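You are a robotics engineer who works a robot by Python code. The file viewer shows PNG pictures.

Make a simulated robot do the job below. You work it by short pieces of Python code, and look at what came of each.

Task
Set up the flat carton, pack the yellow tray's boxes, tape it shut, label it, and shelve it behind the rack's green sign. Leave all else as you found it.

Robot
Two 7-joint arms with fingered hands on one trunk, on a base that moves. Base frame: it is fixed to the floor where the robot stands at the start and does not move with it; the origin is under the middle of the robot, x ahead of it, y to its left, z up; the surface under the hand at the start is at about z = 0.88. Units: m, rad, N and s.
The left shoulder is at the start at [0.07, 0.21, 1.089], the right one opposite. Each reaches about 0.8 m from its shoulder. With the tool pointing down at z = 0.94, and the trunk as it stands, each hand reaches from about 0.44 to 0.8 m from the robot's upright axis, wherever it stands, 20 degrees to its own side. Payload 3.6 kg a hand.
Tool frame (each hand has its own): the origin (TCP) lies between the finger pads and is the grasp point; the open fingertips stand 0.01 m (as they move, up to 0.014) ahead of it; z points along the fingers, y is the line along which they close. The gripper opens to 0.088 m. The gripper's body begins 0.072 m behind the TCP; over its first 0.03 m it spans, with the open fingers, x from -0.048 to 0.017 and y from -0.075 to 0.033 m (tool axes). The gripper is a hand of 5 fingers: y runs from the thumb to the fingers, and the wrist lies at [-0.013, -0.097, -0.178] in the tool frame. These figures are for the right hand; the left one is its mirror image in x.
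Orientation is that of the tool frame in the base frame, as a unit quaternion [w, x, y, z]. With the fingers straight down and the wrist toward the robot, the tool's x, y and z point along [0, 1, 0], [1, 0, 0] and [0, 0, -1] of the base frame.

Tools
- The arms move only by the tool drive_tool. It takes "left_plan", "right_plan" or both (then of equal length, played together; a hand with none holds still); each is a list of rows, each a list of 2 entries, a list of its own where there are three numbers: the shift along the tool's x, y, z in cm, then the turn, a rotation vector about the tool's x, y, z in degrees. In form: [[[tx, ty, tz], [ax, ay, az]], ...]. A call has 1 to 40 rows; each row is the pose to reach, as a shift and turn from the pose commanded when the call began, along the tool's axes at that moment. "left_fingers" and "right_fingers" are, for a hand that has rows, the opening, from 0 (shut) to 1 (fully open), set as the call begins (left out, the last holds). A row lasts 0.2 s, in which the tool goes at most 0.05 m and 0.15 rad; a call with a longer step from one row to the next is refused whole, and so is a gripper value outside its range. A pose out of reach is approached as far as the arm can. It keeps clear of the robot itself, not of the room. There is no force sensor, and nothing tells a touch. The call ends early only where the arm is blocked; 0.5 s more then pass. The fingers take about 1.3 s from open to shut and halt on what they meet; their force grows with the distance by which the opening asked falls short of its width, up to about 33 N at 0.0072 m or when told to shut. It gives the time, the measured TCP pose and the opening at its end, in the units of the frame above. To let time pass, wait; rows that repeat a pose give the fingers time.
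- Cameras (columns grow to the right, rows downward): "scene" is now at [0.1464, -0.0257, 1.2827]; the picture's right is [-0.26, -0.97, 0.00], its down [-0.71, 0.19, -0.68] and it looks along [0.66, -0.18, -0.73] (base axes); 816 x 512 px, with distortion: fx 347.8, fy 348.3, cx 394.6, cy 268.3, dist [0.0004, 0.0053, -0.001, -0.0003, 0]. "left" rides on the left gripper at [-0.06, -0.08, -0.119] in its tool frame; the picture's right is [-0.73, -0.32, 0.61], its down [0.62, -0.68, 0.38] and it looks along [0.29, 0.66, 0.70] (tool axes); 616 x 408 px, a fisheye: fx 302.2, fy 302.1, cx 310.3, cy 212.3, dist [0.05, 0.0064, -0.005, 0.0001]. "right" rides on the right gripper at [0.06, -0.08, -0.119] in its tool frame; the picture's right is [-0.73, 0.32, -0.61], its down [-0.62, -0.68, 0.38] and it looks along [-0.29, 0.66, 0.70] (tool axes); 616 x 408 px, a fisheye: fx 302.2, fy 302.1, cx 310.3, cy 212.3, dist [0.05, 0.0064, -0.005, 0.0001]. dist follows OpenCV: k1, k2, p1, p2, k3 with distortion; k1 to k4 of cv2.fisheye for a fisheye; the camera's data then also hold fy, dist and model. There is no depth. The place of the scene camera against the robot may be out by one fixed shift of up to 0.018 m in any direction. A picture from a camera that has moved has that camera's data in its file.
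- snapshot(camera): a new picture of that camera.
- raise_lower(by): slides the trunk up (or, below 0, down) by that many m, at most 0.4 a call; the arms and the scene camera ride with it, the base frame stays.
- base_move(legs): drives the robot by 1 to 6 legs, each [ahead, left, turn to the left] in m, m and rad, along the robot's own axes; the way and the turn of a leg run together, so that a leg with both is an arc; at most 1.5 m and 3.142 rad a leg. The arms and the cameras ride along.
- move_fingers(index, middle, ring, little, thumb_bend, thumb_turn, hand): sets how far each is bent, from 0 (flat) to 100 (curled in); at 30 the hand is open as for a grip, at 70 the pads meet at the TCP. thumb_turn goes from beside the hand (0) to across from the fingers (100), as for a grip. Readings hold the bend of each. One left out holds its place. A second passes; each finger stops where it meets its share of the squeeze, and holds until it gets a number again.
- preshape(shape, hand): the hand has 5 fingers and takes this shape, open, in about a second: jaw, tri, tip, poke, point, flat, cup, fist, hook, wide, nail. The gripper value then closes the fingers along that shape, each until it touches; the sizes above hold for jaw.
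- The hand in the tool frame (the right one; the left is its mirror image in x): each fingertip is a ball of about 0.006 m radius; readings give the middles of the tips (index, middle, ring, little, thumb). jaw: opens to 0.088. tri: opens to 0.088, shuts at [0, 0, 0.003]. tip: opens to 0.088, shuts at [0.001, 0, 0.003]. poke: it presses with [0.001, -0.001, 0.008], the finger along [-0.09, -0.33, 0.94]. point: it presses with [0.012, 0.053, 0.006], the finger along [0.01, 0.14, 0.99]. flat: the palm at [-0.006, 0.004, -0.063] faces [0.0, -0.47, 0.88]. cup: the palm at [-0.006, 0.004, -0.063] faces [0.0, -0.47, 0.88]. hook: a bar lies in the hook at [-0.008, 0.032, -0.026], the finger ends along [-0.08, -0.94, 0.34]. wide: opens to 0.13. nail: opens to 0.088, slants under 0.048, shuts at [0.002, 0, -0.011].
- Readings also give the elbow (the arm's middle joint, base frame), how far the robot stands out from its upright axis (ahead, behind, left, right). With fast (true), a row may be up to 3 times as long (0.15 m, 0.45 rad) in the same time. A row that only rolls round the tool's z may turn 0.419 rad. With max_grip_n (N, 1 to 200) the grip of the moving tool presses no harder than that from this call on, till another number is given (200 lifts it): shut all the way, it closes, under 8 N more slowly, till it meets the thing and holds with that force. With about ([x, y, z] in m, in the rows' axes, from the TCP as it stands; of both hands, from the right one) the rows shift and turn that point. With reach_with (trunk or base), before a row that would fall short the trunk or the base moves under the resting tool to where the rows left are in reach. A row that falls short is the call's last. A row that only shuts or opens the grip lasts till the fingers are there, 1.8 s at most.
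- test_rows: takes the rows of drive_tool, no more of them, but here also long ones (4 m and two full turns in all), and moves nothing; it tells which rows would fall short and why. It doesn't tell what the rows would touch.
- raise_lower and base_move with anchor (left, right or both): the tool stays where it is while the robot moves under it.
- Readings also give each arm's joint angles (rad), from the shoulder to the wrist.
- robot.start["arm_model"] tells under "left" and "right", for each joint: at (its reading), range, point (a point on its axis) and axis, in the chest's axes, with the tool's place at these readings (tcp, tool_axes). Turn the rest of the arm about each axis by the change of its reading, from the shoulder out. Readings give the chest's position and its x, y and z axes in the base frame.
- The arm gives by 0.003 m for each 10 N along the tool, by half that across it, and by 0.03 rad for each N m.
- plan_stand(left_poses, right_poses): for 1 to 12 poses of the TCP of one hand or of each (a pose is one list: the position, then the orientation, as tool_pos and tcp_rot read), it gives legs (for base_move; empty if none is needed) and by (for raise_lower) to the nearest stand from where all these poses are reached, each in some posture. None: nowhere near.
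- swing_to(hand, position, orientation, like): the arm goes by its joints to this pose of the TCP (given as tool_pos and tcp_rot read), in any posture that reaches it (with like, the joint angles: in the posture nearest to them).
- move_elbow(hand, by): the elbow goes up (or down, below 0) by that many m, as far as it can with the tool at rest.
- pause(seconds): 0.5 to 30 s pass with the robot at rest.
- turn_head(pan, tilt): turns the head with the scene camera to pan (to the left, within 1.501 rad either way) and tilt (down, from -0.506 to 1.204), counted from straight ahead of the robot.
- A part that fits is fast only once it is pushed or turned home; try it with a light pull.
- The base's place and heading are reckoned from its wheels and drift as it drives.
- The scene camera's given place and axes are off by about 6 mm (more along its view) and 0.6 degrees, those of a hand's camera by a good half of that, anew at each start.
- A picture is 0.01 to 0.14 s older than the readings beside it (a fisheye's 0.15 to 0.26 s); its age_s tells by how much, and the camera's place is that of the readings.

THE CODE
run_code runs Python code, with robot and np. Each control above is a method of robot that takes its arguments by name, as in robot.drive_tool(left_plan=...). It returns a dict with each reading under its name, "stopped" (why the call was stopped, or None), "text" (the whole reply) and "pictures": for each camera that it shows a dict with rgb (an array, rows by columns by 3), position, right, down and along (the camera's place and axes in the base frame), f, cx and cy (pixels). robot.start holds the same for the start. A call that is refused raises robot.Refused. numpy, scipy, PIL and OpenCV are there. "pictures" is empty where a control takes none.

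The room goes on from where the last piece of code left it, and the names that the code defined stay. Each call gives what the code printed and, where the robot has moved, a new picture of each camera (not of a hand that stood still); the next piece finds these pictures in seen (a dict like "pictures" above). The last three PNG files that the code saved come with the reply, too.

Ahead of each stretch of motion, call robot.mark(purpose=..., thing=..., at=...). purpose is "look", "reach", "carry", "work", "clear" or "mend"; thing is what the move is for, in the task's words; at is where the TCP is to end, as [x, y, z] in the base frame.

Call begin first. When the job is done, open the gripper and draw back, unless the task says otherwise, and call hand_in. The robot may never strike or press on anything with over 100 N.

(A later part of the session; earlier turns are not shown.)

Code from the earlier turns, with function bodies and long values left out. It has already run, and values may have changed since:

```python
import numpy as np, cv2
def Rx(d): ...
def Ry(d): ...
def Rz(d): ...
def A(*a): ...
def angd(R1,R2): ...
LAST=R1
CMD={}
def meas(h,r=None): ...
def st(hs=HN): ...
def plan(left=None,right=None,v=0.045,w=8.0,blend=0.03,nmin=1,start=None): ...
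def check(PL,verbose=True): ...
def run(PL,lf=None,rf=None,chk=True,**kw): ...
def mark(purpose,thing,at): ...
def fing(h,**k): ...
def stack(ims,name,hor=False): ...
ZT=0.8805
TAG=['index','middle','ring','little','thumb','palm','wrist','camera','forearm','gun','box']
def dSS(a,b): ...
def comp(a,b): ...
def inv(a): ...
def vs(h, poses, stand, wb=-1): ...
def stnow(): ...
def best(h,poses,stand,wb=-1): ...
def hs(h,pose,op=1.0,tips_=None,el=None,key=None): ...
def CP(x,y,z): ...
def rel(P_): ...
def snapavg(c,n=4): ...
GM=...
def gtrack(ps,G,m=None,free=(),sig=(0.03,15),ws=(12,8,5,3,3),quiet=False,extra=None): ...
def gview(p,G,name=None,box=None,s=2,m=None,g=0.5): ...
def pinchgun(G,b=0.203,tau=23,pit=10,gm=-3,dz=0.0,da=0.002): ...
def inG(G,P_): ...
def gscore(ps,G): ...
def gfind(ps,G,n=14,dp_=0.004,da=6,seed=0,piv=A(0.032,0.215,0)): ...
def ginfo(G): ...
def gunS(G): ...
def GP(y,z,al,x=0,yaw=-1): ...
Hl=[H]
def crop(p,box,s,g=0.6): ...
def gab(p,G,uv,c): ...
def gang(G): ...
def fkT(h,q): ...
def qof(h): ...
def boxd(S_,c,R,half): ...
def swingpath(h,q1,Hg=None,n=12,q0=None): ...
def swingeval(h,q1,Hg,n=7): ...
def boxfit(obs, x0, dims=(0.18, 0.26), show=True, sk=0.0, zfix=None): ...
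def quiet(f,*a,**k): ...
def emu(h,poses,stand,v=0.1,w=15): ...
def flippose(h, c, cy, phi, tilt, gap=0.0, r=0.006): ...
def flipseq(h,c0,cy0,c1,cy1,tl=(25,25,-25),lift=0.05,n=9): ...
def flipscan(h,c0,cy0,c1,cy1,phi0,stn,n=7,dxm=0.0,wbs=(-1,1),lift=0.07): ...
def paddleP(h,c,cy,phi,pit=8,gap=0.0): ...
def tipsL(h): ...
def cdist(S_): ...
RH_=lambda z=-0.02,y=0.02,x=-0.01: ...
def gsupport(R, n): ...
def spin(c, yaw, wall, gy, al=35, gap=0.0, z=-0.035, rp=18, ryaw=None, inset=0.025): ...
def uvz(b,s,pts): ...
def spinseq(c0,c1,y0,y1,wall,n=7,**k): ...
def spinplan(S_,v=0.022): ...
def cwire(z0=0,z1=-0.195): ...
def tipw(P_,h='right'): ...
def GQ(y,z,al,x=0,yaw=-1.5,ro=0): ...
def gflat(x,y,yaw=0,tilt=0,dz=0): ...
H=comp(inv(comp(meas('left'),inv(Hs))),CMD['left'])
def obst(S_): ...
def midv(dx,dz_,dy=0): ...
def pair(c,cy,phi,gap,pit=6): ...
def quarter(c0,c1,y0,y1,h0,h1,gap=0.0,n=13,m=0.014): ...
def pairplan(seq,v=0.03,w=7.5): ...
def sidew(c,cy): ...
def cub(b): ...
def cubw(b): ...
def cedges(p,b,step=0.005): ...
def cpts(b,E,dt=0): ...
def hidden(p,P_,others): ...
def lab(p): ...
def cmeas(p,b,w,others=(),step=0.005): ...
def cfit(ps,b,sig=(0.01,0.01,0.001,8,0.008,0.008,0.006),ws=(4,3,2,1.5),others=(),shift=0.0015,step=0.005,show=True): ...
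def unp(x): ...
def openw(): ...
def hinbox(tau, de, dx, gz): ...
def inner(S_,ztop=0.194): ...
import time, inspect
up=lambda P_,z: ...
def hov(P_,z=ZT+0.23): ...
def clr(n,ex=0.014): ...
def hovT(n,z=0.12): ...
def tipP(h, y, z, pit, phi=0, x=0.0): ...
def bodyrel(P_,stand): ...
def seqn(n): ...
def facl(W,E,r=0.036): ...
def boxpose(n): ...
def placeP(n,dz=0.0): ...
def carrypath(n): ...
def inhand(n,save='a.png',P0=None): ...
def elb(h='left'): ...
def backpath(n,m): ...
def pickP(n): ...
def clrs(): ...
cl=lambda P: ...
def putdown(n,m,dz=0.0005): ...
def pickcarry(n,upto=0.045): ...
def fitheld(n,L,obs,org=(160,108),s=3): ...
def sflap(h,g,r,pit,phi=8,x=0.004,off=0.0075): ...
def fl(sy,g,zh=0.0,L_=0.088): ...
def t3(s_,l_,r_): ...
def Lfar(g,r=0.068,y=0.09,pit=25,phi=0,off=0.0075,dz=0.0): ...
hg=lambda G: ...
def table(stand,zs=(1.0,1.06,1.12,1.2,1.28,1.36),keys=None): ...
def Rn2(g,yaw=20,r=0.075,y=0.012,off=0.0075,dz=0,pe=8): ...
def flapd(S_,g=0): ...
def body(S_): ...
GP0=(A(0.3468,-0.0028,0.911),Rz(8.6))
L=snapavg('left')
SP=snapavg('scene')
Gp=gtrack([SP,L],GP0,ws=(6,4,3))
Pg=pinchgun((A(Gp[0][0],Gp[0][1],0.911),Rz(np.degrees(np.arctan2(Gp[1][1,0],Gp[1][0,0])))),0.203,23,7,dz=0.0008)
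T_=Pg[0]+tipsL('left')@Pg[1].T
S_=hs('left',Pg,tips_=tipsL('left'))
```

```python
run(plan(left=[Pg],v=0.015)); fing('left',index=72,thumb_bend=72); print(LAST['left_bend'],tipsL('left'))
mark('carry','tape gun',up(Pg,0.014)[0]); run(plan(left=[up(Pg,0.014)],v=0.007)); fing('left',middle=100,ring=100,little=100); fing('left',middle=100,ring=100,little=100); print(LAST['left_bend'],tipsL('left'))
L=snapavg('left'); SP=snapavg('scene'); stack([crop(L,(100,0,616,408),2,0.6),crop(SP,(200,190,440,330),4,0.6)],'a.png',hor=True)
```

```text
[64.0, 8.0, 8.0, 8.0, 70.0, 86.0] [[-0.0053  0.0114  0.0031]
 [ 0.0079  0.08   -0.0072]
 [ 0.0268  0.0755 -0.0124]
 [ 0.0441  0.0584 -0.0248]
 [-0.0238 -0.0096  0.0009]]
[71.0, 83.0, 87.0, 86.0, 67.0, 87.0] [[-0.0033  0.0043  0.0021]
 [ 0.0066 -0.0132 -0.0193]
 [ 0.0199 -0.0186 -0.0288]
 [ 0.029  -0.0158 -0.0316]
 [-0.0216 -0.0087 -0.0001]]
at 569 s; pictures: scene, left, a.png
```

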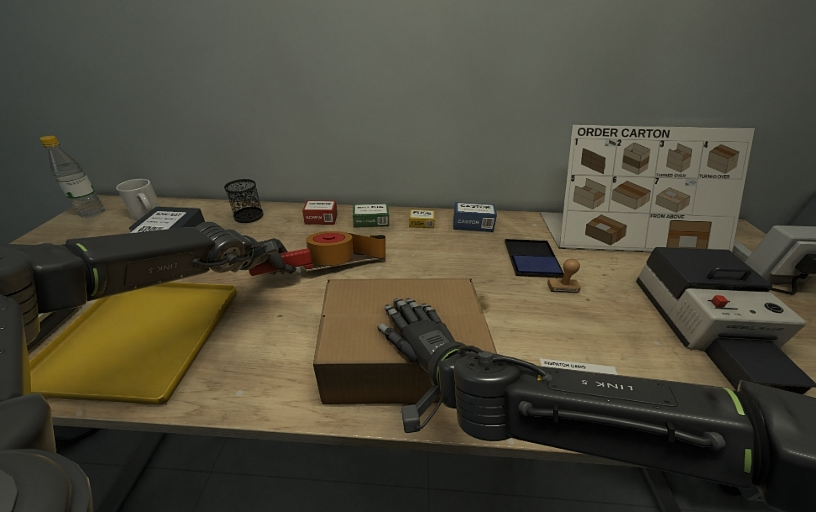

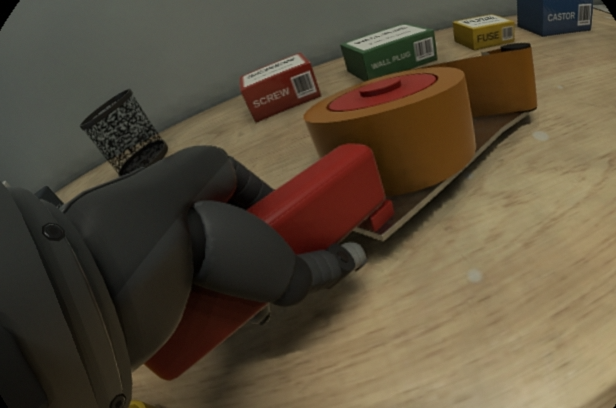

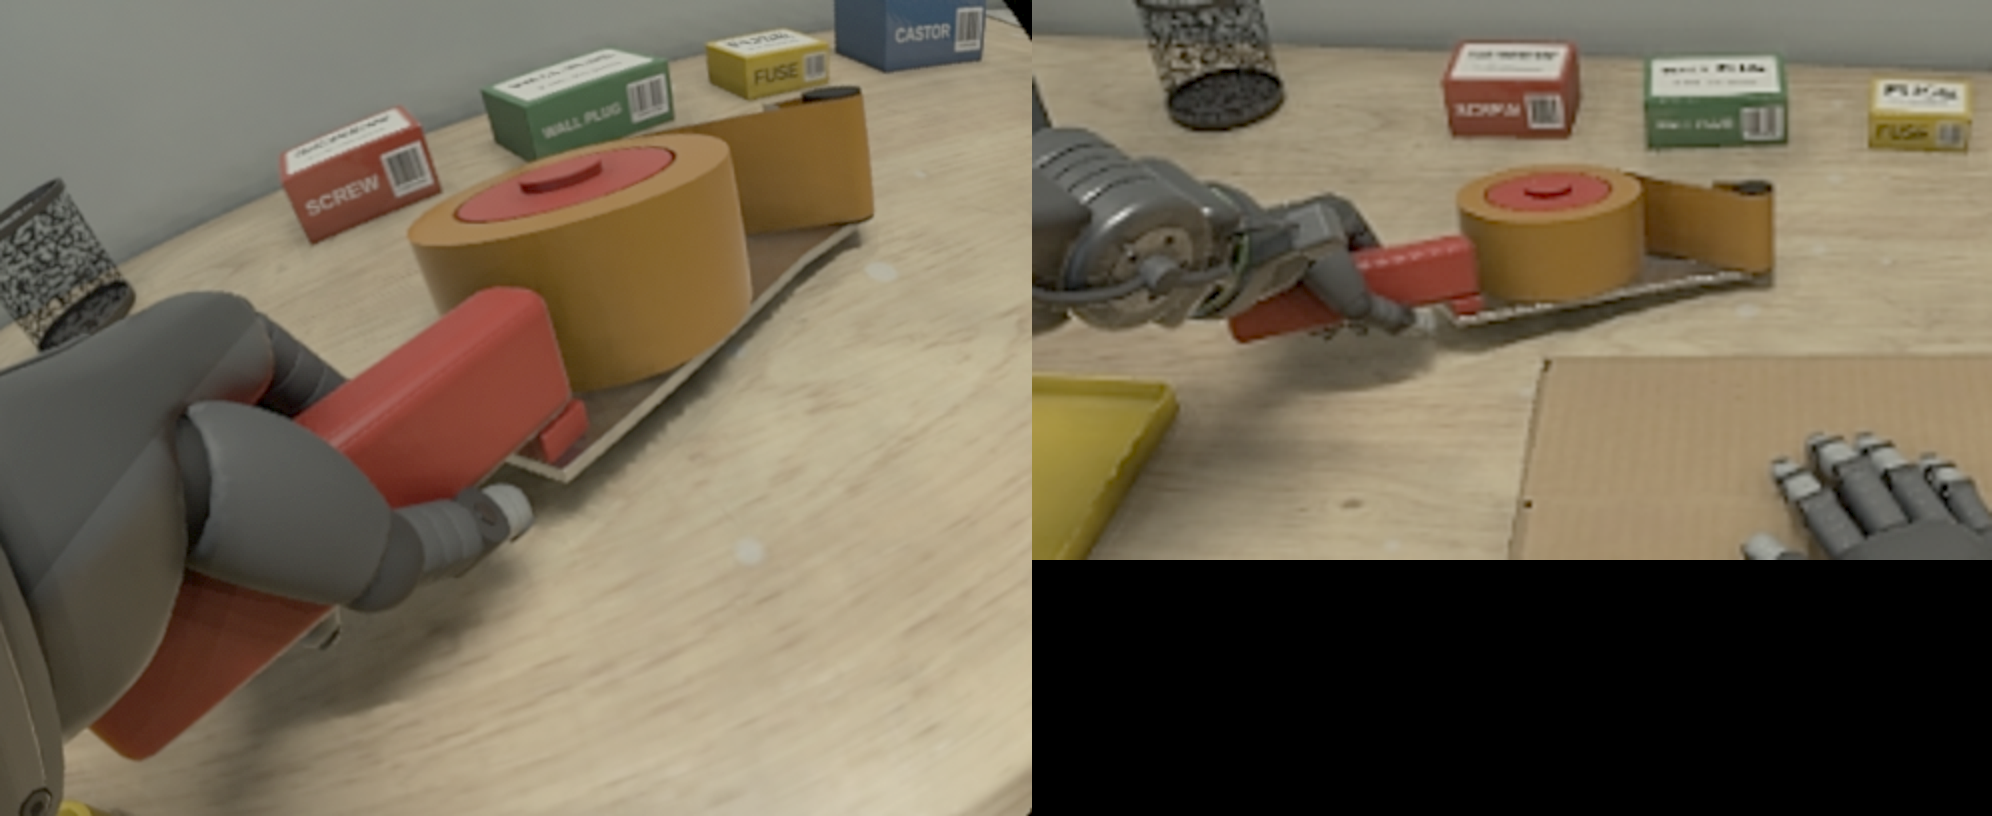

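```python
run(plan(left=[up(Pg,0.06)],v=0.02)); fing('left',index=100,thumb_bend=100,thumb_turn=88); fing('left',index=100,thumb_bend=100); print(LAST['left_bend'])
L=snapavg('left'); SP=snapavg('scene'); G0=comp(meas('left'),inv(H)); G=gfind([SP,L],G0); Hn=ginfo(G); print(H)
stack([gview(L,G,s=2),gview(SP,G,box=(200,160,440,330),s=3)],'a.png',hor=True)
```

```text
[72.0, 84.0, 87.0, 87.0, 67.0, 89.0]
gun n [77, 97] med 0.96 p [0.3532 0.0062 1.0292] rot [-11.7  27.3   1.6] {}
hand in gun: p [ 0.0292  0.2139 -0.0298] yaw,tau,pit [-4.6 11.5 35.8]
[[-0.0001  0.2082 -0.0272]
 [-0.0249  0.2242 -0.023 ]
 [-0.0332  0.2388 -0.0203]
 [-0.0332  0.247  -0.019 ]
 [-0.0115  0.1941 -0.032 ]]
handle centre in tool [[-0.0193, 0.0185, -0.0193], [0.01, 0.02, -0.0255], [0.0393, 0.0215, -0.0318]]
(array([ 0.0493,  0.2285, -0.0482]), array([[ 0.187 ,  0.9039,  0.3848],
       [ 0.9823, -0.1769, -0.0618],
       [ 0.0122,  0.3895, -0.9209]]))
at 574 s; pictures: scene, left, a.png
```

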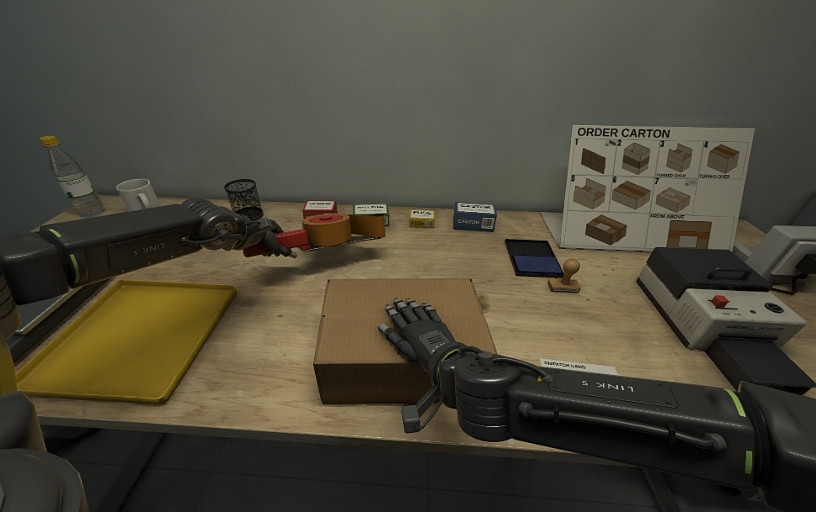

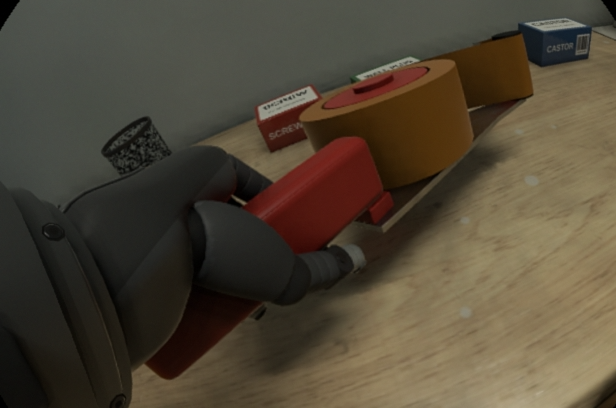

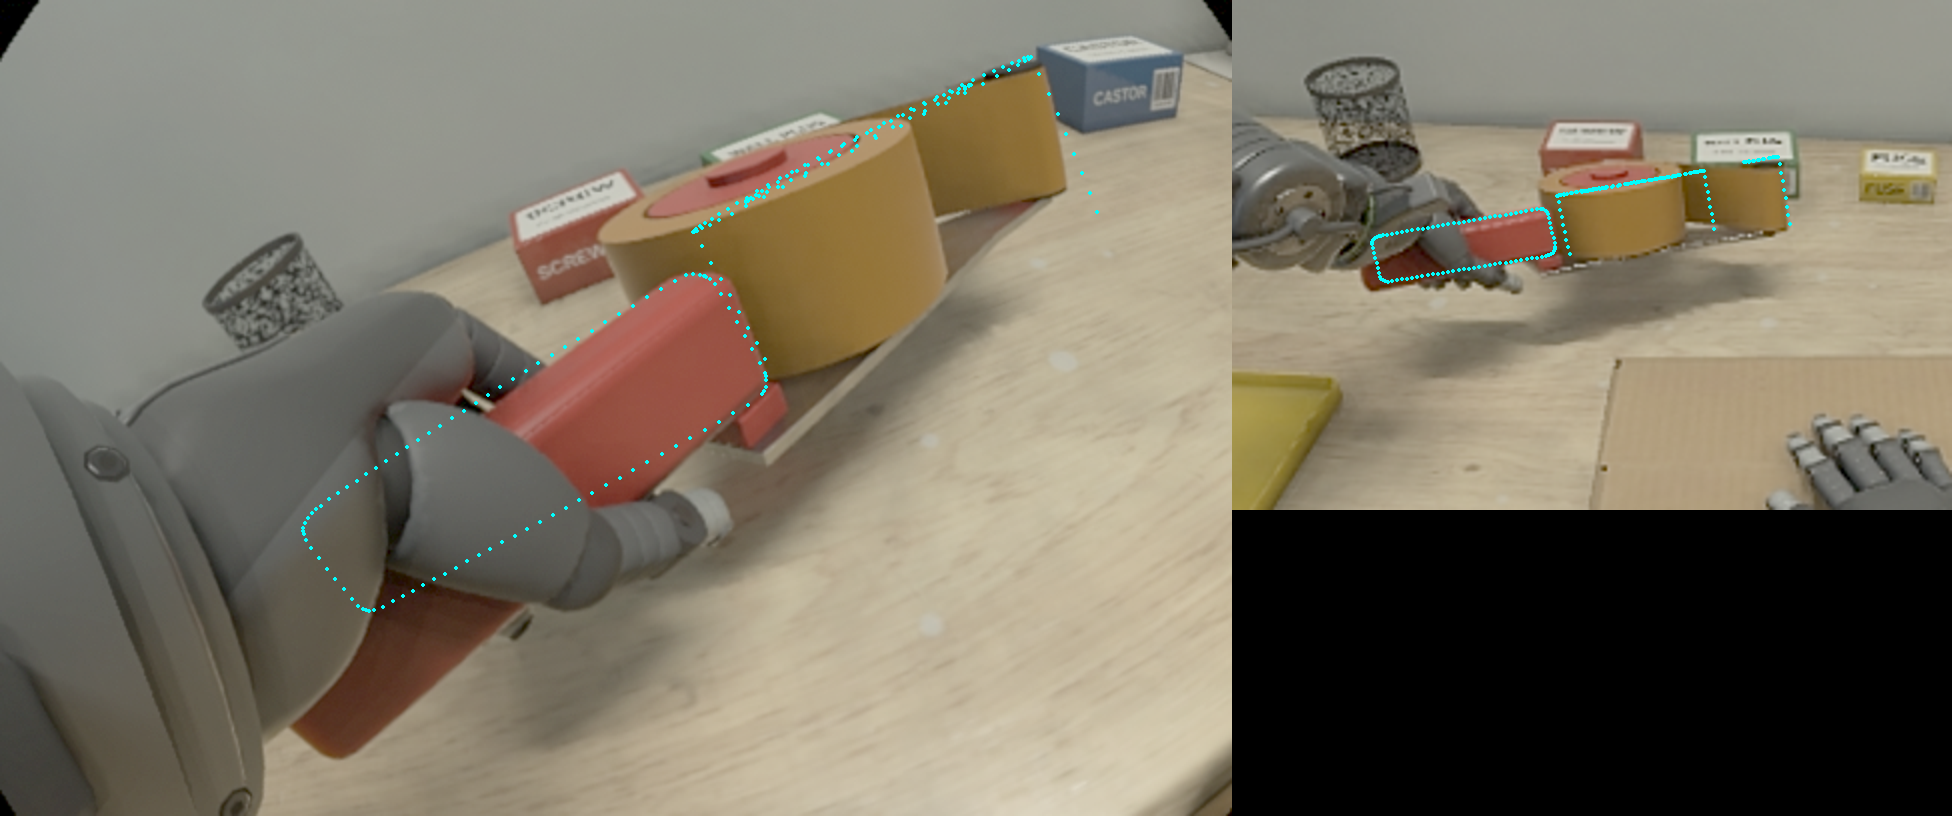

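```python
o=[]
for ya in (22,30,38):
  for tl in (0,6):
    R=Rz(ya)@Rx(tl); G0=(A(0.343,0.205,0.975)-R@A(0.032,0.205,0),R)
    try:
        G=quiet(gfind,[SP,L],G0,n=6)[0]; o.append((gscore([SP,L],G),G))
    except Exception as e: print(e)
o.sort(key=lambda x:-x[0]); print([round(x[0]) for x in o]); G=gtrack([SP,L],o[0][1],ws=(4,3)); Hn=ginfo(G)
stack([gview(L,G,s=2),gview(SP,G,box=(200,160,440,330),s=3)],'a.png',hor=True)
```

```text
[149, 149, 148, 148, 120, 57]
gun n [179, 113] med 0.72 p [0.4441 0.0147 0.9726] rot [-1.1 28.8 35.1] {}
hand in gun: p [ 0.0503  0.2091 -0.0307] yaw,tau,pit [-39.2  13.8  35.5]
[[ 0.0173  0.2031 -0.0279]
 [ 0.0063  0.2305 -0.0241]
 [ 0.0078  0.2473 -0.0219]
 [ 0.0125  0.2541 -0.021 ]
 [-0.0002  0.1979 -0.0321]]
handle centre in tool [[-0.0256, 0.0077, -0.0256], [-0.003, -0.0045, -0.0411], [0.0196, -0.0167, -0.0566]]
at 574 s; pictures: a.png
```

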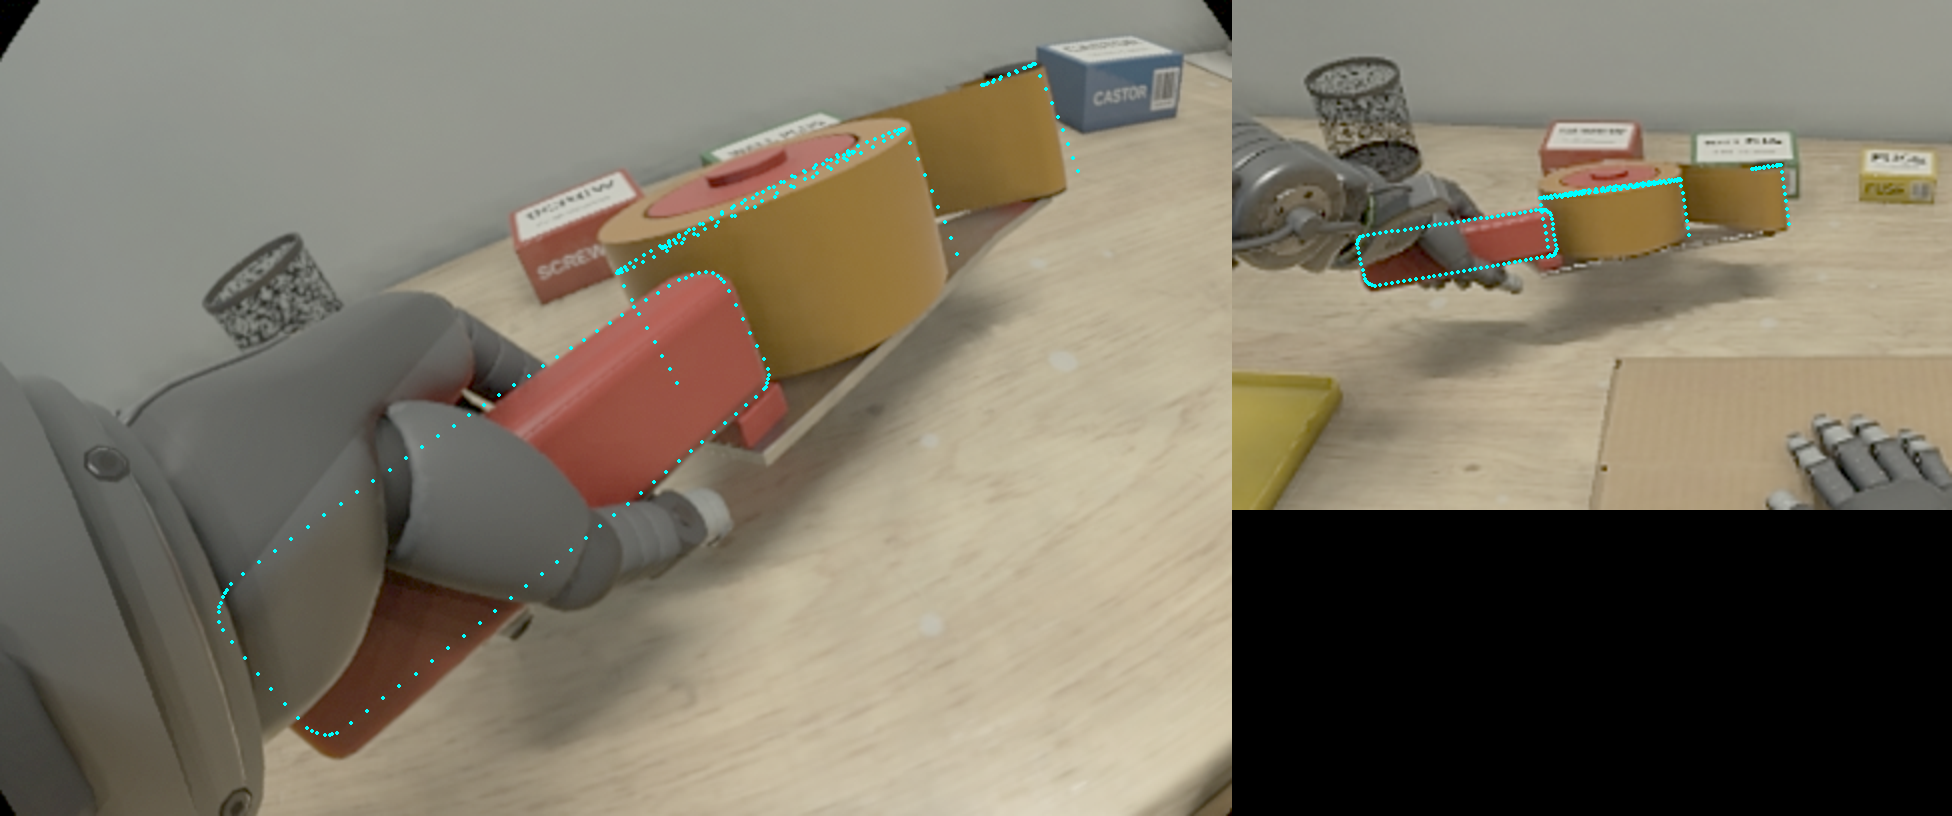

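```python
o=[]
for ya in (33,38):
  for ro in (8,12,16):
    R=Rz(ya)@Ry(ro)@Rx(1); G0=(G[0]+G[1]@A(0.032,0.18,0)-R@A(0.032,0.18,0),R)
    Gi=gtrack([SP,L],G0,ws=(8,5,3,3),quiet=True); o.append((gscore([SP,L],Gi),Gi))
o.sort(key=lambda x:-x[0]); print([round(x[0]) for x in o]); G=gtrack([SP,L],o[0][1],ws=(4,3)); Hn=ginfo(G)
stack([gview(L,G,s=2),gview(SP,G,box=(200,160,440,330),s=3)],'a.png',hor=True)
```

```text
[205, 205, 204, 204, 204, 203]
gun n [156, 136] med 0.41 p [0.4468 0.0156 0.9739] rot [-0.  17.2 35.8] {}
hand in gun: p [ 0.0435  0.2109 -0.0325] yaw,tau,pit [-36.6  18.6  24.6]
[[ 0.011   0.2048 -0.0297]
 [ 0.0012  0.232  -0.0226]
 [ 0.0033  0.2486 -0.02  ]
 [ 0.0081  0.2554 -0.0197]
 [-0.007   0.1998 -0.0307]]
handle centre in tool [[-0.0253, 0.0081, -0.0246], [-0.0024, -0.005, -0.039], [0.0204, -0.018, -0.0534]]
at 574 s; pictures: a.png
```

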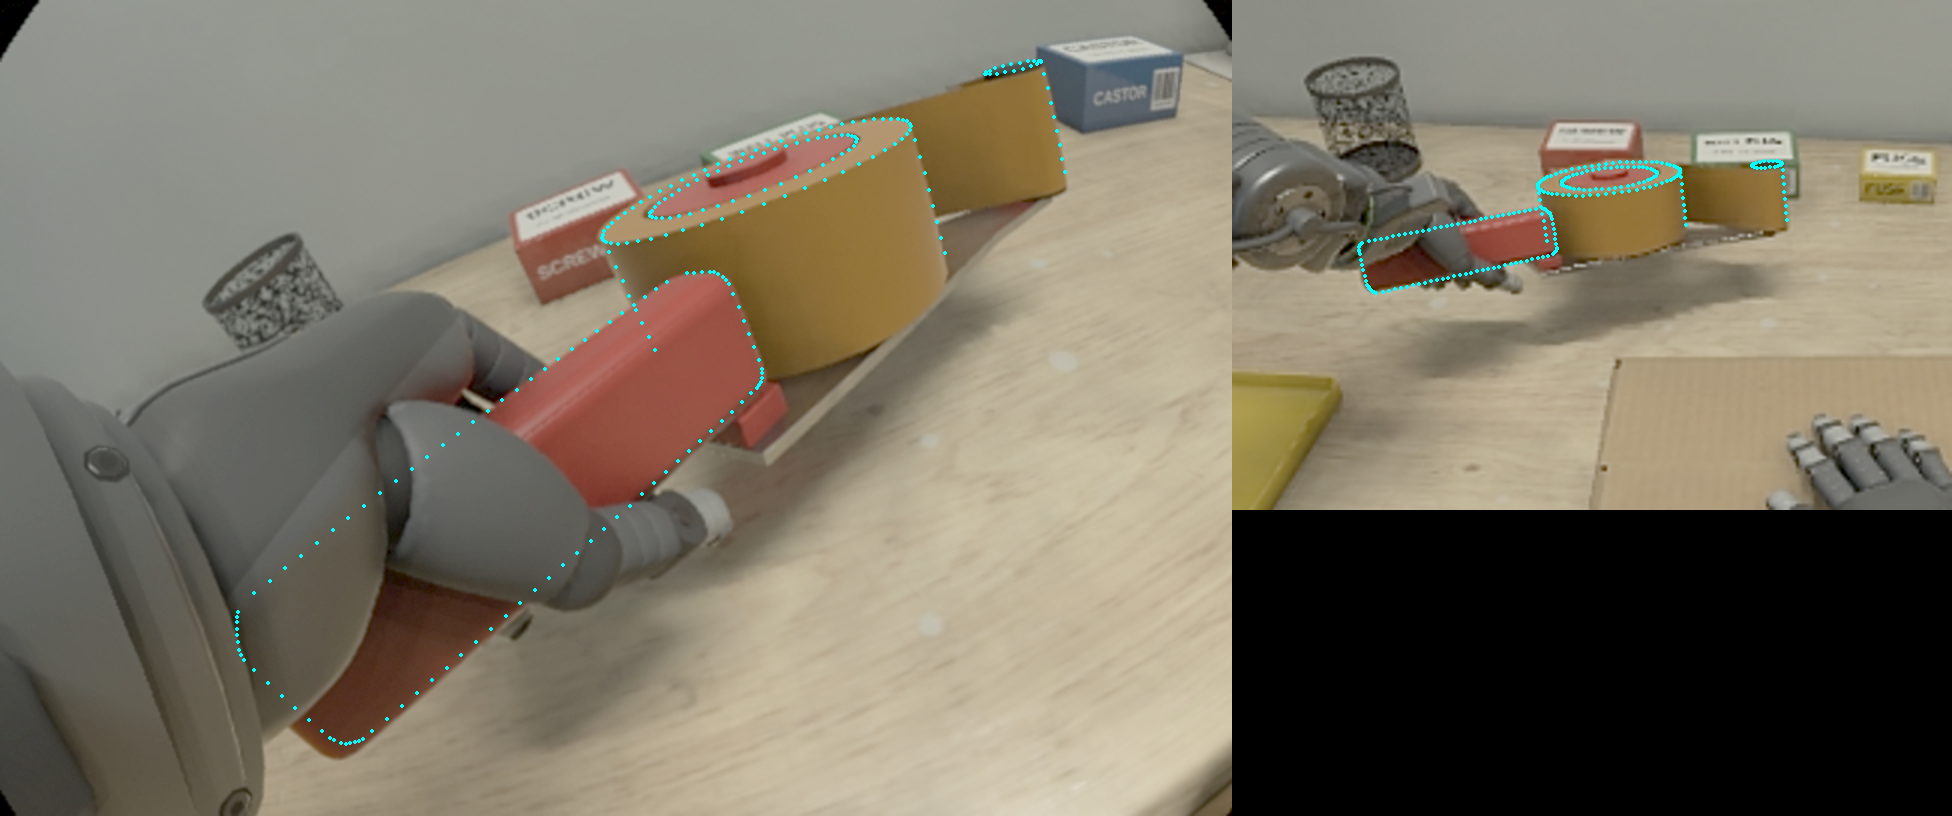

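```python
Hold=H; H=Hn; Hl[0]=Hn
print('wrist in gun',H[0]+H[1]@A(0.013,-0.097,-0.178),'cam',H[0]+H[1]@A(-0.06,-0.08,-0.119),' old',Hold[0]+Hold[1]@A(0.013,-0.097,-0.178))
s_=stnow()
for nm,Gs in [('R%d'%a,[GP(-0.1425,-0.03,a)]) for a in (100,115,130,145,160)]+[('top%d'%a,[GP(-0.125,0.008,a)]) for a in(60,68,76,84,95)]+[('mid%d'%a,[GP(0.0,0.008,a)]) for a in(60,76,90)]+[('end%d'%a,[GP(0.125,0.008,a)]) for a in(55,68,80)]+[('leg%d'%a,[GP(0.1425,-0.035,a)]) for a in(0,6,12,20,30)]:
    P_=hg(Gs[0]); r1=best('left',[P_],s_,wb=1); r2=best('left',[P_],s_,wb=-1); S_=hs('left',P_,tips_=tipsL('left'),el=r1[2][0])
    print(nm,r1[1].round(2),r2[1].round(2),r1[0][0].round(2),'wrist',r1[3][0].round(2),'low',round(float((S_[:,2]-S_[:,3]).min()-ZT),3),TAG[int(S_[(S_[:,2]-S_[:,3]).argmin(),4])])
print(LAST['left_joint angles'])
```

```text
wrist in gun [-0.0564  0.3486  0.0787] cam [-0.0743  0.2572  0.0578]  old [-0.1045  0.2694  0.0781]
R100 [0.53] [0.53] [ 2.13  0.36 -2.    1.54 -1.62  0.89  2.28] wrist [ 0.08 -0.2   1.31] low 0.255 index
R115 [0.38] [0.38] [ 2.12 -0.01 -2.19  1.13 -1.27  0.98  2.  ] wrist [ 0.09 -0.29  1.29] low 0.225 index
R130 [-0.03] [-0.03] [ 1.69 -0.37 -1.57  0.33 -1.91  1.44  1.59] wrist [ 0.09 -0.38  1.26] low 0.184 index
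R145 [-1.53] [-1.53] [ 1.4  -0.67  0.42  0.33  2.12  1.62  1.27] wrist [ 0.09 -0.45  1.2 ] low 0.135 index
R160 [-2.84] [-2.84] [ 1.27 -0.7   0.41  0.33  1.91  1.72  1.22] wrist [ 0.1  -0.51  1.12] low 0.08 index
top60 [0.33] [0.33] [ 0.79  0.85 -0.31  2.19 -2.11  1.08  2.12] wrist [0.07 0.04 1.26] low 0.124 forearm
top68 [0.41] [0.41] [ 1.39  1.03 -1.01  2.1  -2.04  0.92  2.33] wrist [0.07 0.   1.29] low 0.235 forearm
top76 [0.52] [0.52] [ 1.91  0.94 -1.57  2.   -1.93  0.85  2.41] wrist [ 0.08 -0.04  1.31] low 0.303 thumb
top84 [0.59] [0.62] [ 2.22  0.74 -1.95  1.87 -1.75  0.76  2.41] wrist [ 0.08 -0.09  1.33] low 0.305 thumb
top95 [0.53] [0.53] [ 2.26  0.49 -2.03  1.66 -1.55  0.83  2.28] wrist [ 0.08 -0.16  1.34] low 0.3 index
mid60 [0.27] [0.27] [ 0.32  0.97  0.33  2.24 -1.72  1.13  1.82] wrist [0.06 0.17 1.26] low 0.102 forearm
mid76 [0.34] [0.34] [ 1.48  1.31 -1.02  2.17 -1.71  0.96  2.07] wrist [0.07 0.08 1.31] low 0.256 forearm
mid90 [0.46] [0.46] [ 2.43  1.   -2.1   2.04 -1.59  0.83  2.17] wrist [0.07 0.   1.34] low 0.303 thumb
end55 [0.42] [0.42] [-0.55  1.04  1.14  2.07 -1.07  0.99  1.3 ] wrist [0.06 0.31 1.24] low 0.131 forearm
end68 [0.37] [0.37] [-0.7   1.27  1.24  2.14 -1.23  0.96  1.5 ] wrist [0.06 0.25 1.29] low 0.196 forearm
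end80 [0.3] [0.3] [-0.01  1.43  0.58  2.16 -1.44  1.12  1.71] wrist [0.06 0.18 1.32] low 0.224 forearm
leg0 [-0.01] [-0.04] [-0.47  0.72  0.6   1.24  0.05  1.42  0.31] wrist [0.05 0.43 0.89] low -0.039 camera
leg6 [0.08] [0.02] [-0.53  0.72  0.7   1.35 -0.04  1.33  0.35] wrist [0.05 0.44 0.93] low -0.011 camera
leg12 [0.16] [0.1] [-0.65  0.78  0.75  1.46 -0.03  1.25  0.31] wrist [0.05 0.44 0.96] low 0.017 camera
leg20 [0.28] [0.19] [-0.87  0.89  0.84  1.59  0.05  1.13  0.23] wrist [0.05 0.43 1.01] low 0.056 camera
leg30 [0.37] [0.29] [-0.79  0.83  0.99  1.75 -0.32  1.02  0.51] wrist [0.05 0.42 1.07] low 0.103 camera
[1.251, 1.445, -1.51, 1.41, -1.792, 0.475, -2.302]
at 574 s; pictures: none, as the robot has not moved
```

```python
hold=[CMD['right']]; res=[]
for x in (-0.42,-0.39,-0.36,-0.33):
  for y in np.arange(-0.32,0.0,0.04):
    for yaw in (-50,-40,-33,-26,-15):
      for z in (1.1,1.19):
        s_=(x,y,yaw,z); mr=best('right',hold,s_,wb=-1)[1].min()
        if mr<0.12: continue
        am=0
        for a in range(115,175,5):
            if best('left',[hg(GP(-0.1425,-0.03,a))],s_,wb=1)[1].min()>0.15: am=a
            else: break
        ms=best('left',[hg(GP(-0.125,0.008,88)),hg(GP(0,0.008,78)),hg(GP(0.125,0.008,70))],s_,wb=1)[1].min()
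        ml=best('left',[hg(GP(0.1425,-0.035,14))],s_,wb=1)[1].min()
        res.append((am,round(float(ms),2),round(float(ml),2),round(float(mr),2),np.round(s_,2).tolist()))
res.sort(key=lambda r:(-r[0],-r[1]))
for a in (165,160,155,150,145,140,135,130): print([r for r in res if r[0]==a][:4])
```

```text
[]
[]
[]
[]
[(145, 0.18, -0.21, 0.24, [-0.36, -0.16, -26.0, 1.19]), (145, 0.17, -1.01, 0.13, [-0.42, -0.24, -15.0, 1.19]), (145, 0.15, -0.61, 0.16, [-0.39, -0.24, -15.0, 1.19]), (145, 0.15, -0.2, 0.27, [-0.33, -0.16, -26.0, 1.19])]
[(140, 0.25, -0.38, 0.29, [-0.39, -0.2, -15.0, 1.19]), (140, 0.23, -0.3, 0.29, [-0.36, -0.2, -15.0, 1.19]), (140, 0.19, -0.28, 0.16, [-0.42, -0.16, -26.0, 1.19]), (140, 0.19, -0.27, 0.25, [-0.33, -0.2, -15.0, 1.19])]
[(135, 0.33, -0.12, 0.36, [-0.36, -0.16, -15.0, 1.19]), (135, 0.29, -0.09, 0.28, [-0.42, -0.12, -26.0, 1.19]), (135, 0.27, -0.43, 0.26, [-0.42, -0.2, -15.0, 1.19]), (135, 0.26, -0.11, 0.3, [-0.33, -0.16, -15.0, 1.19])]
[(130, 0.38, 0.06, 0.39, [-0.42, -0.08, -26.0, 1.19]), (130, 0.36, -0.21, 0.39, [-0.42, -0.16, -15.0, 1.19]), (130, 0.35, -0.15, 0.4, [-0.39, -0.16, -15.0, 1.19]), (130, 0.34, 0.07, 0.44, [-0.39, -0.08, -26.0, 1.19])]
at 574 s; pictures: none, as the robot has not moved
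```

```python
Gc=comp(CMD['left'],inv(H)); print(Gc[0])
tail=[GP(-0.10,0.09,92),GP(-0.17,0.03,112),GP(-0.16,-0.035,120)]
def tst(Gs_,v=0.14,w=24):
    PL_={'left':plan(left=[hg(G_) for G_ in Gs_],v=v,w=w,blend=0.0)['left']}; ok,tx=quiet(check,PL_); return ok,len(PL_['left']),tx[:170]
for al,yw,ro,y_,z_ in [(35,20,-45,0.08,0.08),(35,20,-80,0.08,0.08),(35,0,-45,0.08,0.08),(35,45,-45,0.08,0.08),(60,20,-20,0.05,0.08),(60,45,-20,0.05,0.08),(15,20,-80,0.08,0.1),(15,-10,-60,0.08,0.1),(70,0,0,0.05,0.08),(0,40,-90,0.08,0.12)]:
    Gm=(CP(0.12,y_,z_),Rz(yw)@Rx(al)@Ry(ro)); print(al,yw,ro,tst([Gm,GP(0.0,0.09,72,x=0.03)]+tail))
```

```text
[0.4447 0.0156 0.9719]
35 20 -45 (False, 11, '11 rows: left hand would fall short: row 8, 9, 10, 11 (row 8: joint 2, 5 at its end (1 is at the shoulder); short by 0.12 m and 0.279 rad; another posture of the arm reac')
35 20 -80 (False, 11, '11 rows: left hand would fall short: row 8, 9, 10, 11 (row 8: joint 2, 5 at its end (1 is at the shoulder); short by 0.111 m and 0.279 rad; another posture of the arm rea')
35 0 -45 (False, 11, '11 rows: left hand would fall short: row 3, 4, 5, 6, 8, 9, 10, 11 (row 3: joint 7 at its end (1 is at the shoulder); short by 0.039 m and 0.227 rad; another posture of th')
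35 45 -45 (False, 11, '11 rows: left hand would fall short: row 8, 9, 10, 11 (row 8: joint 2, 5 at its end (1 is at the shoulder); short by 0.106 m and 0.244 rad; another posture of the arm rea')
60 20 -20 (False, 12, '12 rows: left hand would fall short: row 5, 6, 7, 8, 9, 10, 11, 12 (row 5: joint 3, 7 at its end (1 is at the shoulder); short by 0.034 m and 0.297 rad; another posture o')
60 45 -20 (False, 12, '12 rows: left hand would fall short: row 3, 4, 6, 7, 8, 9, 10, 11, 12 (row 3: joint 3, 6 at its end (1 is at the shoulder); short by 0.047 m and 0.157 rad; another postur')
15 20 -80 (False, 12, '12 rows: left hand would fall short: row 9, 10, 11, 12 (row 9: joint 2, 5 at its end (1 is at the shoulder); short by 0.126 m and 0.297 rad; another posture of the arm re')
15 -10 -60 (False, 11, '11 rows: left hand would fall short: row 2, 3, 4, 5, 8, 9, 10, 11 (row 2: joint 7 at its end (1 is at the shoulder); short by 0.006 m and 0.052 rad; another posture of th')
70 0 0 (False, 12, '12 rows: left hand would fall short: row 4, 5, 6, 7, 8, 9, 10, 11, 12 (row 4: joint 3, 7 at its end (1 is at the shoulder); short by 0.051 m and 0.227 rad; another postur')
0 40 -90 (False, 13, '13 rows: left hand would fall short: row 4, 5, 6, 7, 8, 9, 10, 11, 12, 13 (row 4: joint 5, 7 at its end (1 is at the shoulder); short by 0.056 m and 0.384 rad; another po')
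at 574 s; pictures: scene
```

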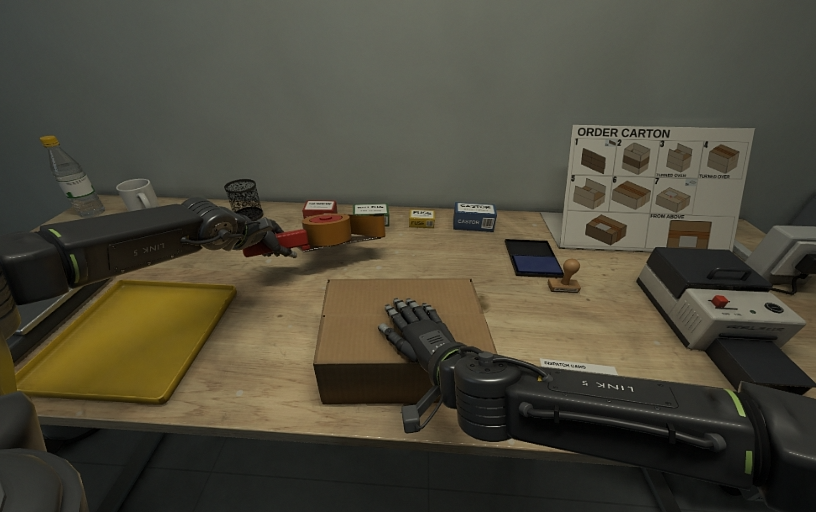

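```python
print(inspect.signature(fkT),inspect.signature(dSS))
q0=np.array(LAST['left_joint angles']); GT=GP(-0.04,0.10,84,x=0.01)
Q,M,E,W=vs('left',[hg(GT)],stnow(),wb=1); ks=[k for k in range(31) if M[0,k]>0.3]; 
for k in ks: print(k,Q[0,k].round(2),M[0,k].round(2),E[0,k].round(2))
P_=fkT('left',q0); print(P_[0],meas('left')[0])
```

```text
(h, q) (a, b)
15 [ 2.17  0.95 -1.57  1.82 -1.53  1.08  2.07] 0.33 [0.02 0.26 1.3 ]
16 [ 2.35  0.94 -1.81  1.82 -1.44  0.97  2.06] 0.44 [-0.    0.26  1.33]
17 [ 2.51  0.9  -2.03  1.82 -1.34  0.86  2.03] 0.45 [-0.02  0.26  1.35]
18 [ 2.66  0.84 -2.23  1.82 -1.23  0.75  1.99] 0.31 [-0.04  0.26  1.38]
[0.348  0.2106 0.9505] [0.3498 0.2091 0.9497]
at 574 s; pictures: none, as the robot has not moved
```

```python
qT=Q[0,15].copy(); tl_=tipsL('left')
SR=hs('right',meas('right'),tips_=tipsL('right'),el=elb('right')); head=SP['position'] if False else None
camT=np.array(SP['position']); print(camT)
def sweep(qm,n=46,t0=0.08):
    out=[]
    for t in np.linspace(0,1,n+1)[1:]:
        q=np.array([np.interp(t,[0,0.3,0.7,1],[q0[j],qm[j],qm[j]*0.7+qT[j]*0.3,qT[j]]) for j in range(7)]); q[6]=np.interp(t,[0,t0,1],[q0[6],q0[6]+0.1,qT[6]])
        out.append(fkT('left',q))
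    return out
for qm in ([1.65,1.3,-1.52,1.55,-1.7,0.6,0],[1.8,1.25,-1.52,1.55,-1.65,0.6,0],[1.9,1.2,-1.55,1.5,-1.6,0.7,0]):
    ps_=sweep(np.array(qm)); rows=[]
    for P_ in ps_[::3]:
        G_=comp(P_,inv(H)); S_=np.vstack([gunS(G_),hs('left',P_,tips_=tl_)]); rows.append(np.r_[P_[0],G_[0],(S_[:,2]-S_[:,3]).min()-ZT,body(S_)[0],dSS(S_,SR)[0],(np.linalg.norm(S_[:,:3]-camT,axis=1)-S_[:,3]).min()])
    print(np.array(rows).round(2))
```

```text
[-0.2461 -0.0638  1.3872]
[[ 0.35  0.2   0.96  0.45  0.    1.    0.07  0.13  0.22  0.59]
 [ 0.36  0.15  1.    0.46 -0.03  1.06  0.11  0.12  0.22  0.57]
 [ 0.37  0.11  1.05  0.49 -0.04  1.15  0.16  0.13  0.23  0.55]
 [ 0.37  0.08  1.1   0.52 -0.03  1.22  0.2   0.14  0.23  0.53]
 [ 0.37  0.04  1.15  0.53 -0.02  1.28  0.24  0.17  0.23  0.51]
 [ 0.37  0.03  1.18  0.55  0.01  1.29  0.26  0.18  0.23  0.49]
 [ 0.37  0.02  1.19  0.57  0.05  1.27  0.26  0.18  0.23  0.48]
 [ 0.37  0.01  1.2   0.57  0.07  1.23  0.24  0.19  0.22  0.47]
 [ 0.36  0.01  1.21  0.56  0.09  1.19  0.23  0.2   0.22  0.46]
 [ 0.36  0.    1.22  0.54  0.1   1.15  0.21  0.21  0.22  0.45]
 [ 0.36 -0.    1.22  0.51  0.09  1.1   0.2   0.19  0.23  0.44]
 [ 0.34 -0.03  1.24  0.46  0.06  1.08  0.18  0.16  0.2   0.42]
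 [ 0.31 -0.05  1.25  0.39  0.02  1.07  0.17  0.14  0.17  0.39]
 [ 0.28 -0.08  1.27  0.32 -0.02  1.06  0.17  0.09  0.13  0.36]
 [ 0.24 -0.1   1.28  0.24 -0.06  1.07  0.18  0.07  0.08  0.32]
 [ 0.2  -0.11  1.3   0.17 -0.09  1.08  0.19  0.09  0.06  0.29]]
[[ 0.35  0.19  0.97  0.45  0.    1.    0.07  0.13  0.22  0.59]
 [ 0.37  0.14  1.02  0.46 -0.04  1.09  0.14  0.12  0.23  0.57]
 [ 0.37  0.09  1.09  0.49 -0.06  1.2   0.2   0.15  0.24  0.54]
 [ 0.37  0.05  1.16  0.5  -0.05  1.3   0.26  0.18  0.25  0.51]
 [ 0.36  0.01  1.24  0.51 -0.04  1.38  0.32  0.23  0.27  0.48]
 [ 0.35 -0.    1.26  0.53 -0.02  1.39  0.33  0.25  0.28  0.46]
 [ 0.35 -0.01  1.27  0.55  0.01  1.37  0.34  0.25  0.27  0.46]
 [ 0.35 -0.01  1.28  0.56  0.04  1.33  0.33  0.25  0.27  0.45]
 [ 0.35 -0.02  1.28  0.56  0.06  1.28  0.31  0.26  0.27  0.44]
 [ 0.35 -0.02  1.29  0.54  0.06  1.23  0.29  0.25  0.27  0.43]
 [ 0.34 -0.03  1.29  0.51  0.06  1.17  0.27  0.23  0.26  0.42]
 [ 0.33 -0.04  1.29  0.46  0.03  1.13  0.23  0.2   0.23  0.4 ]
 [ 0.3  -0.07  1.29  0.39 -0.    1.11  0.21  0.17  0.2   0.37]
 [ 0.27 -0.08  1.29  0.32 -0.04  1.09  0.19  0.11  0.14  0.35]
 [ 0.23 -0.1   1.3   0.24 -0.07  1.08  0.19  0.08  0.08  0.32]
 [ 0.2  -0.11  1.3   0.17 -0.09  1.08  0.19  0.09  0.06  0.29]]
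[[ 0.35  0.19  0.97  0.45  0.    1.    0.07  0.13  0.22  0.59]
 [ 0.37  0.14  1.03  0.47 -0.04  1.1   0.15  0.13  0.24  0.56]
 [ 0.38  0.09  1.1   0.5  -0.06  1.21  0.21  0.16  0.24  0.54]
 [ 0.37  0.04  1.18  0.51 -0.06  1.32  0.28  0.2   0.26  0.5 ]
 [ 0.36  0.01  1.26  0.51 -0.05  1.4   0.34  0.26  0.29  0.47]
 [ 0.35 -0.01  1.29  0.53 -0.02  1.41  0.36  0.27  0.3   0.46]
 [ 0.35 -0.01  1.3   0.55  0.01  1.38  0.37  0.27  0.29  0.45]
 [ 0.35 -0.02  1.3   0.56  0.03  1.34  0.35  0.28  0.29  0.44]
 [ 0.35 -0.02  1.31  0.55  0.05  1.3   0.33  0.28  0.29  0.43]
 [ 0.34 -0.03  1.31  0.53  0.06  1.24  0.31  0.27  0.29  0.42]
 [ 0.34 -0.03  1.3   0.5   0.06  1.19  0.29  0.24  0.27  0.42]
 [ 0.32 -0.04  1.3   0.45  0.03  1.15  0.25  0.21  0.24  0.4 ]
 [ 0.29 -0.07  1.3   0.39 -0.    1.12  0.22  0.18  0.2   0.37]
 [ 0.26 -0.08  1.3   0.32 -0.03  1.1   0.2   0.11  0.15  0.34]
 [ 0.23 -0.1   1.3   0.24 -0.06  1.09  0.19  0.09  0.09  0.32]
 [ 0.2  -0.11  1.3   0.17 -0.09  1.08  0.19  0.09  0.06  0.29]]
at 574 s; pictures: none, as the robot has not moved
```

```python
ps_=sweep(np.array([1.65,1.3,-1.52,1.55,-1.7,0.6,0]))
tailP=[hg(GT),hg(GP(-0.13,0.07,100)),hg(GP(-0.175,0.02,114)),hg(GP(-0.16,-0.035,120)),hg(GP(-0.138,-0.035,120))]
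ok=check({'left':ps_[1:-1:2]+tailP})
PLsw=plan(left=ps_[2:-3:3]+[hg(GT)],w=8.3,blend=0.02); print(len(PLsw['left']))
for P_ in tailP:
    G_=comp(P_,inv(H)); q,m,e,w=best('left',[P_],stnow(),wb=1); S_=np.vstack([gunS(G_),hs('left',P_,tips_=tl_,el=e[0])]); print(m,body(S_),dSS(S_,SR),(S_[:,2]-S_[:,3]).min()-ZT)
```

```text
27 rows: left hand would fall short: row 19, 20, 21, 22, 23, 24, 25, 26, 27 (row 19: joint 3, 7 at its end (1 is at the shoulder); short by 0.006 m and 1.379 rad; another posture of the arm reaches the last pose; with reach_with the robot looks for a place from which the rows are in reach)
29
[0.4533] (0.089, 'gun') (0.063, 'gun', 'little') 0.1905
[0.4305] (0.058, 'gun') (0.075, 'gun', 'palm') 0.16049999999999998
[0.2785] (0.037, 'gun') (0.104, 'gun', 'palm') 0.11050000000000004
[0.2523] (0.017, 'gun') (0.102, 'gun', 'little') 0.055500000000000105
[0.314] (-0.005, 'gun') (0.083, 'gun', 'little') 0.055500000000000105
at 574 s; pictures: scene
```

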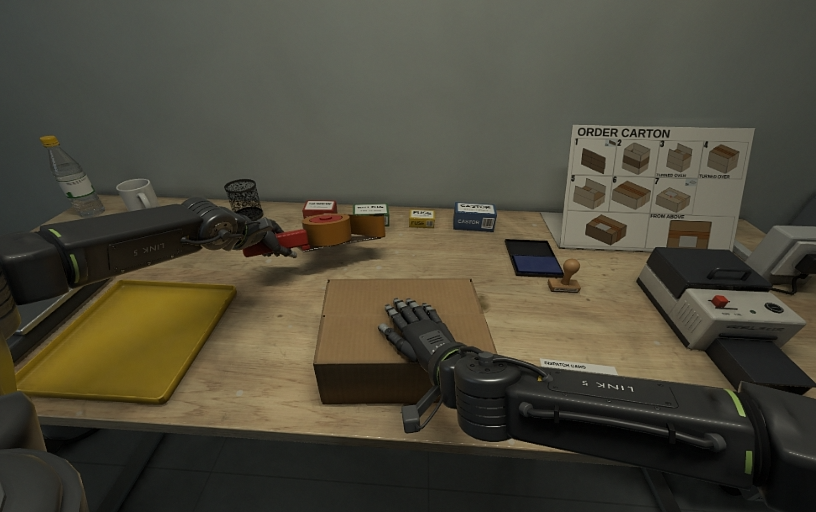

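```python
print(quiet(check,PLsw))
print([round(angd(P_[1],CMD['left'][1])) for P_ in PLsw['left']])
for qm in ([1.65,1.3,-1.52,1.55,-1.7,0.9,0],[1.7,1.1,-1.52,1.4,-1.6,0.9,0],[1.6,1.0,-1.4,1.5,-1.5,1.0,0],[1.4,1.2,-1.2,1.6,-1.9,0.9,0]):
    pp=sweep(np.array(qm)); PL_=plan(left=pp[2:-3:3]+[hg(GT)],w=8.3,blend=0.02); print(qm,quiet(check,PL_)[1][:200])
```

```text
(False, '29 rows: left hand would fall short: row 24, 25, 26, 27, 28, 29 (row 24: joint 3, 7 at its end (1 is at the shoulder); short by 0.006 m and 1.396 rad; another posture of the arm reaches the last pose; with reach_with the robot looks for a place from which the rows are in reach)\n')
[3, 9, 17, 25, 33, 41, 49, 57, 65, 73, 81, 89, 97, 105, 113, 121, 129, 137, 145, 152, 160, 168, 175, 177, 170, 163, 155, 149, 147]
[1.65, 1.3, -1.52, 1.55, -1.7, 0.9, 0] 28 rows: left hand would fall short: row 23, 24, 25, 26, 27, 28 (row 23: joint 3, 7 at its end (1 is at the shoulder); short by 0.008 m and 1.606 rad; another posture of the arm reaches the last pose;
[1.7, 1.1, -1.52, 1.4, -1.6, 0.9, 0] 29 rows: left hand would fall short: row 24, 25, 26, 27, 28, 29 (row 24: joint 3, 7 at its end (1 is at the shoulder); short by 0.007 m and 1.571 rad; another posture of the arm reaches the last pose;
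[1.6, 1.0, -1.4, 1.5, -1.5, 1.0, 0] 29 rows: left hand would fall short: row 25, 26, 27, 28, 29 (row 25: joint 3, 7 at its end (1 is at the shoulder); short by 0.004 m and 1.344 rad; another posture of the arm reaches the last pose; wit
[1.4, 1.2, -1.2, 1.6, -1.9, 0.9, 0] 29 rows: left hand would fall short: row 24, 25, 26, 27, 28, 29 (row 24: joint 3, 7 at its end (1 is at the shoulder); short by 0.005 m and 1.396 rad; another posture of the arm reaches the last pose;
at 574 s; pictures: scene
```

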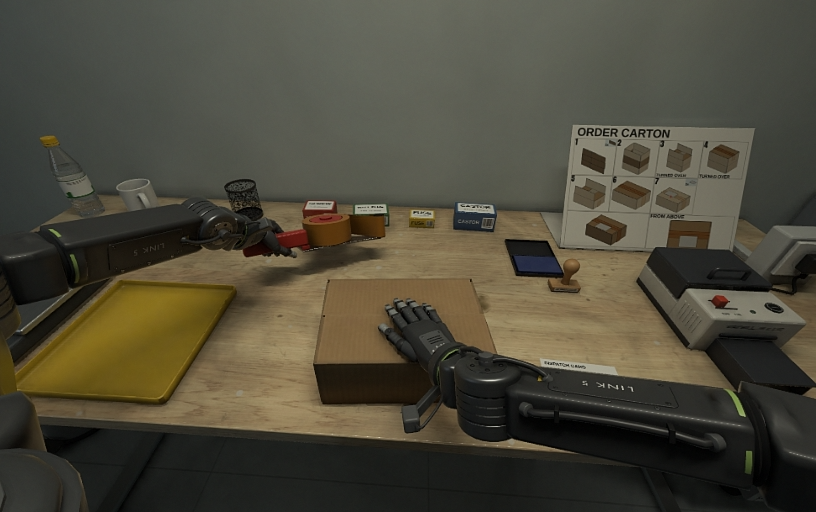

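```python
mark('carry','tape gun',hg(GT)[0]); run({'left':PLsw['left'][:17]}); print(LAST['left_joint angles'])
rest={'left':PLsw['left'][17:]}
if check({'left':rest['left']+tailP}): run(rest)
st(); L=snapavg('left'); SP=snapavg('scene'); Rr=snapavg('right')
G=gtrack([SP,L],comp(meas('left'),inv(H)),ws=(10,6,4,3)); Hn=ginfo(G); print(rel(G[0]),gang(G))
stack([gview(L,G,s=2),gview(SP,G,box=(300,60,550,400),s=3)],'a.png',hor=True)
```

```text
[1.534, 1.225, -1.246, 1.614, -1.726, 0.771, 0.045]
17 rows: every row is in reach
left p [ 0.2    -0.1122  1.2977] err mm [ 1.2 -0.2  0.9] deg [ 0.4 -0.7 -0.1] w 0.0001 bend [75.0, 91.0, 89.0, 88.0, 79.0, 91.0] 
   q [1.902, 0.927, -1.216, 1.829, -1.655, 1.258, 2.063] elbow [0.035 0.239 1.268]
right p [ 0.1065 -0.0671  0.9364] err mm [-0.3 -1.8  8.4] deg [ 0.7 -1.9  0.1] w 0.0808 bend [0.0, 0.0, 0.0, 0.0, 70.0, 0.0] 
   q [1.473, 0.115, -1.892, 1.772, 0.248, -0.742, 1.473] elbow [-0.15  -0.4    1.149]
chest [-0.3893 -0.0409  1.1901] t 580.8
gun n [141, 35] med 0.65 p [ 0.1574 -0.1081  1.0838] rot [ 62.6 -69.5 -61.7] {}
hand in gun: p [ 0.0389  0.212  -0.0334] yaw,tau,pit [-39.3  15.7  23.3]
[[ 0.0015  0.2112 -0.0293]
 [-0.0116  0.2394 -0.0123]
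 [ 0.0021  0.2496 -0.0144]
 [ 0.006   0.2565 -0.0141]
 [-0.0045  0.1989 -0.0279]]
handle centre in tool [[-0.0223, 0.0131, -0.0253], [0.0, -0.0018, -0.0385], [0.0224, -0.0168, -0.0518]]
[ 0.001  -0.0553  0.1013] [81.3  2.4 -0.7]
at 581 s; pictures: scene, right, left, a.png
```

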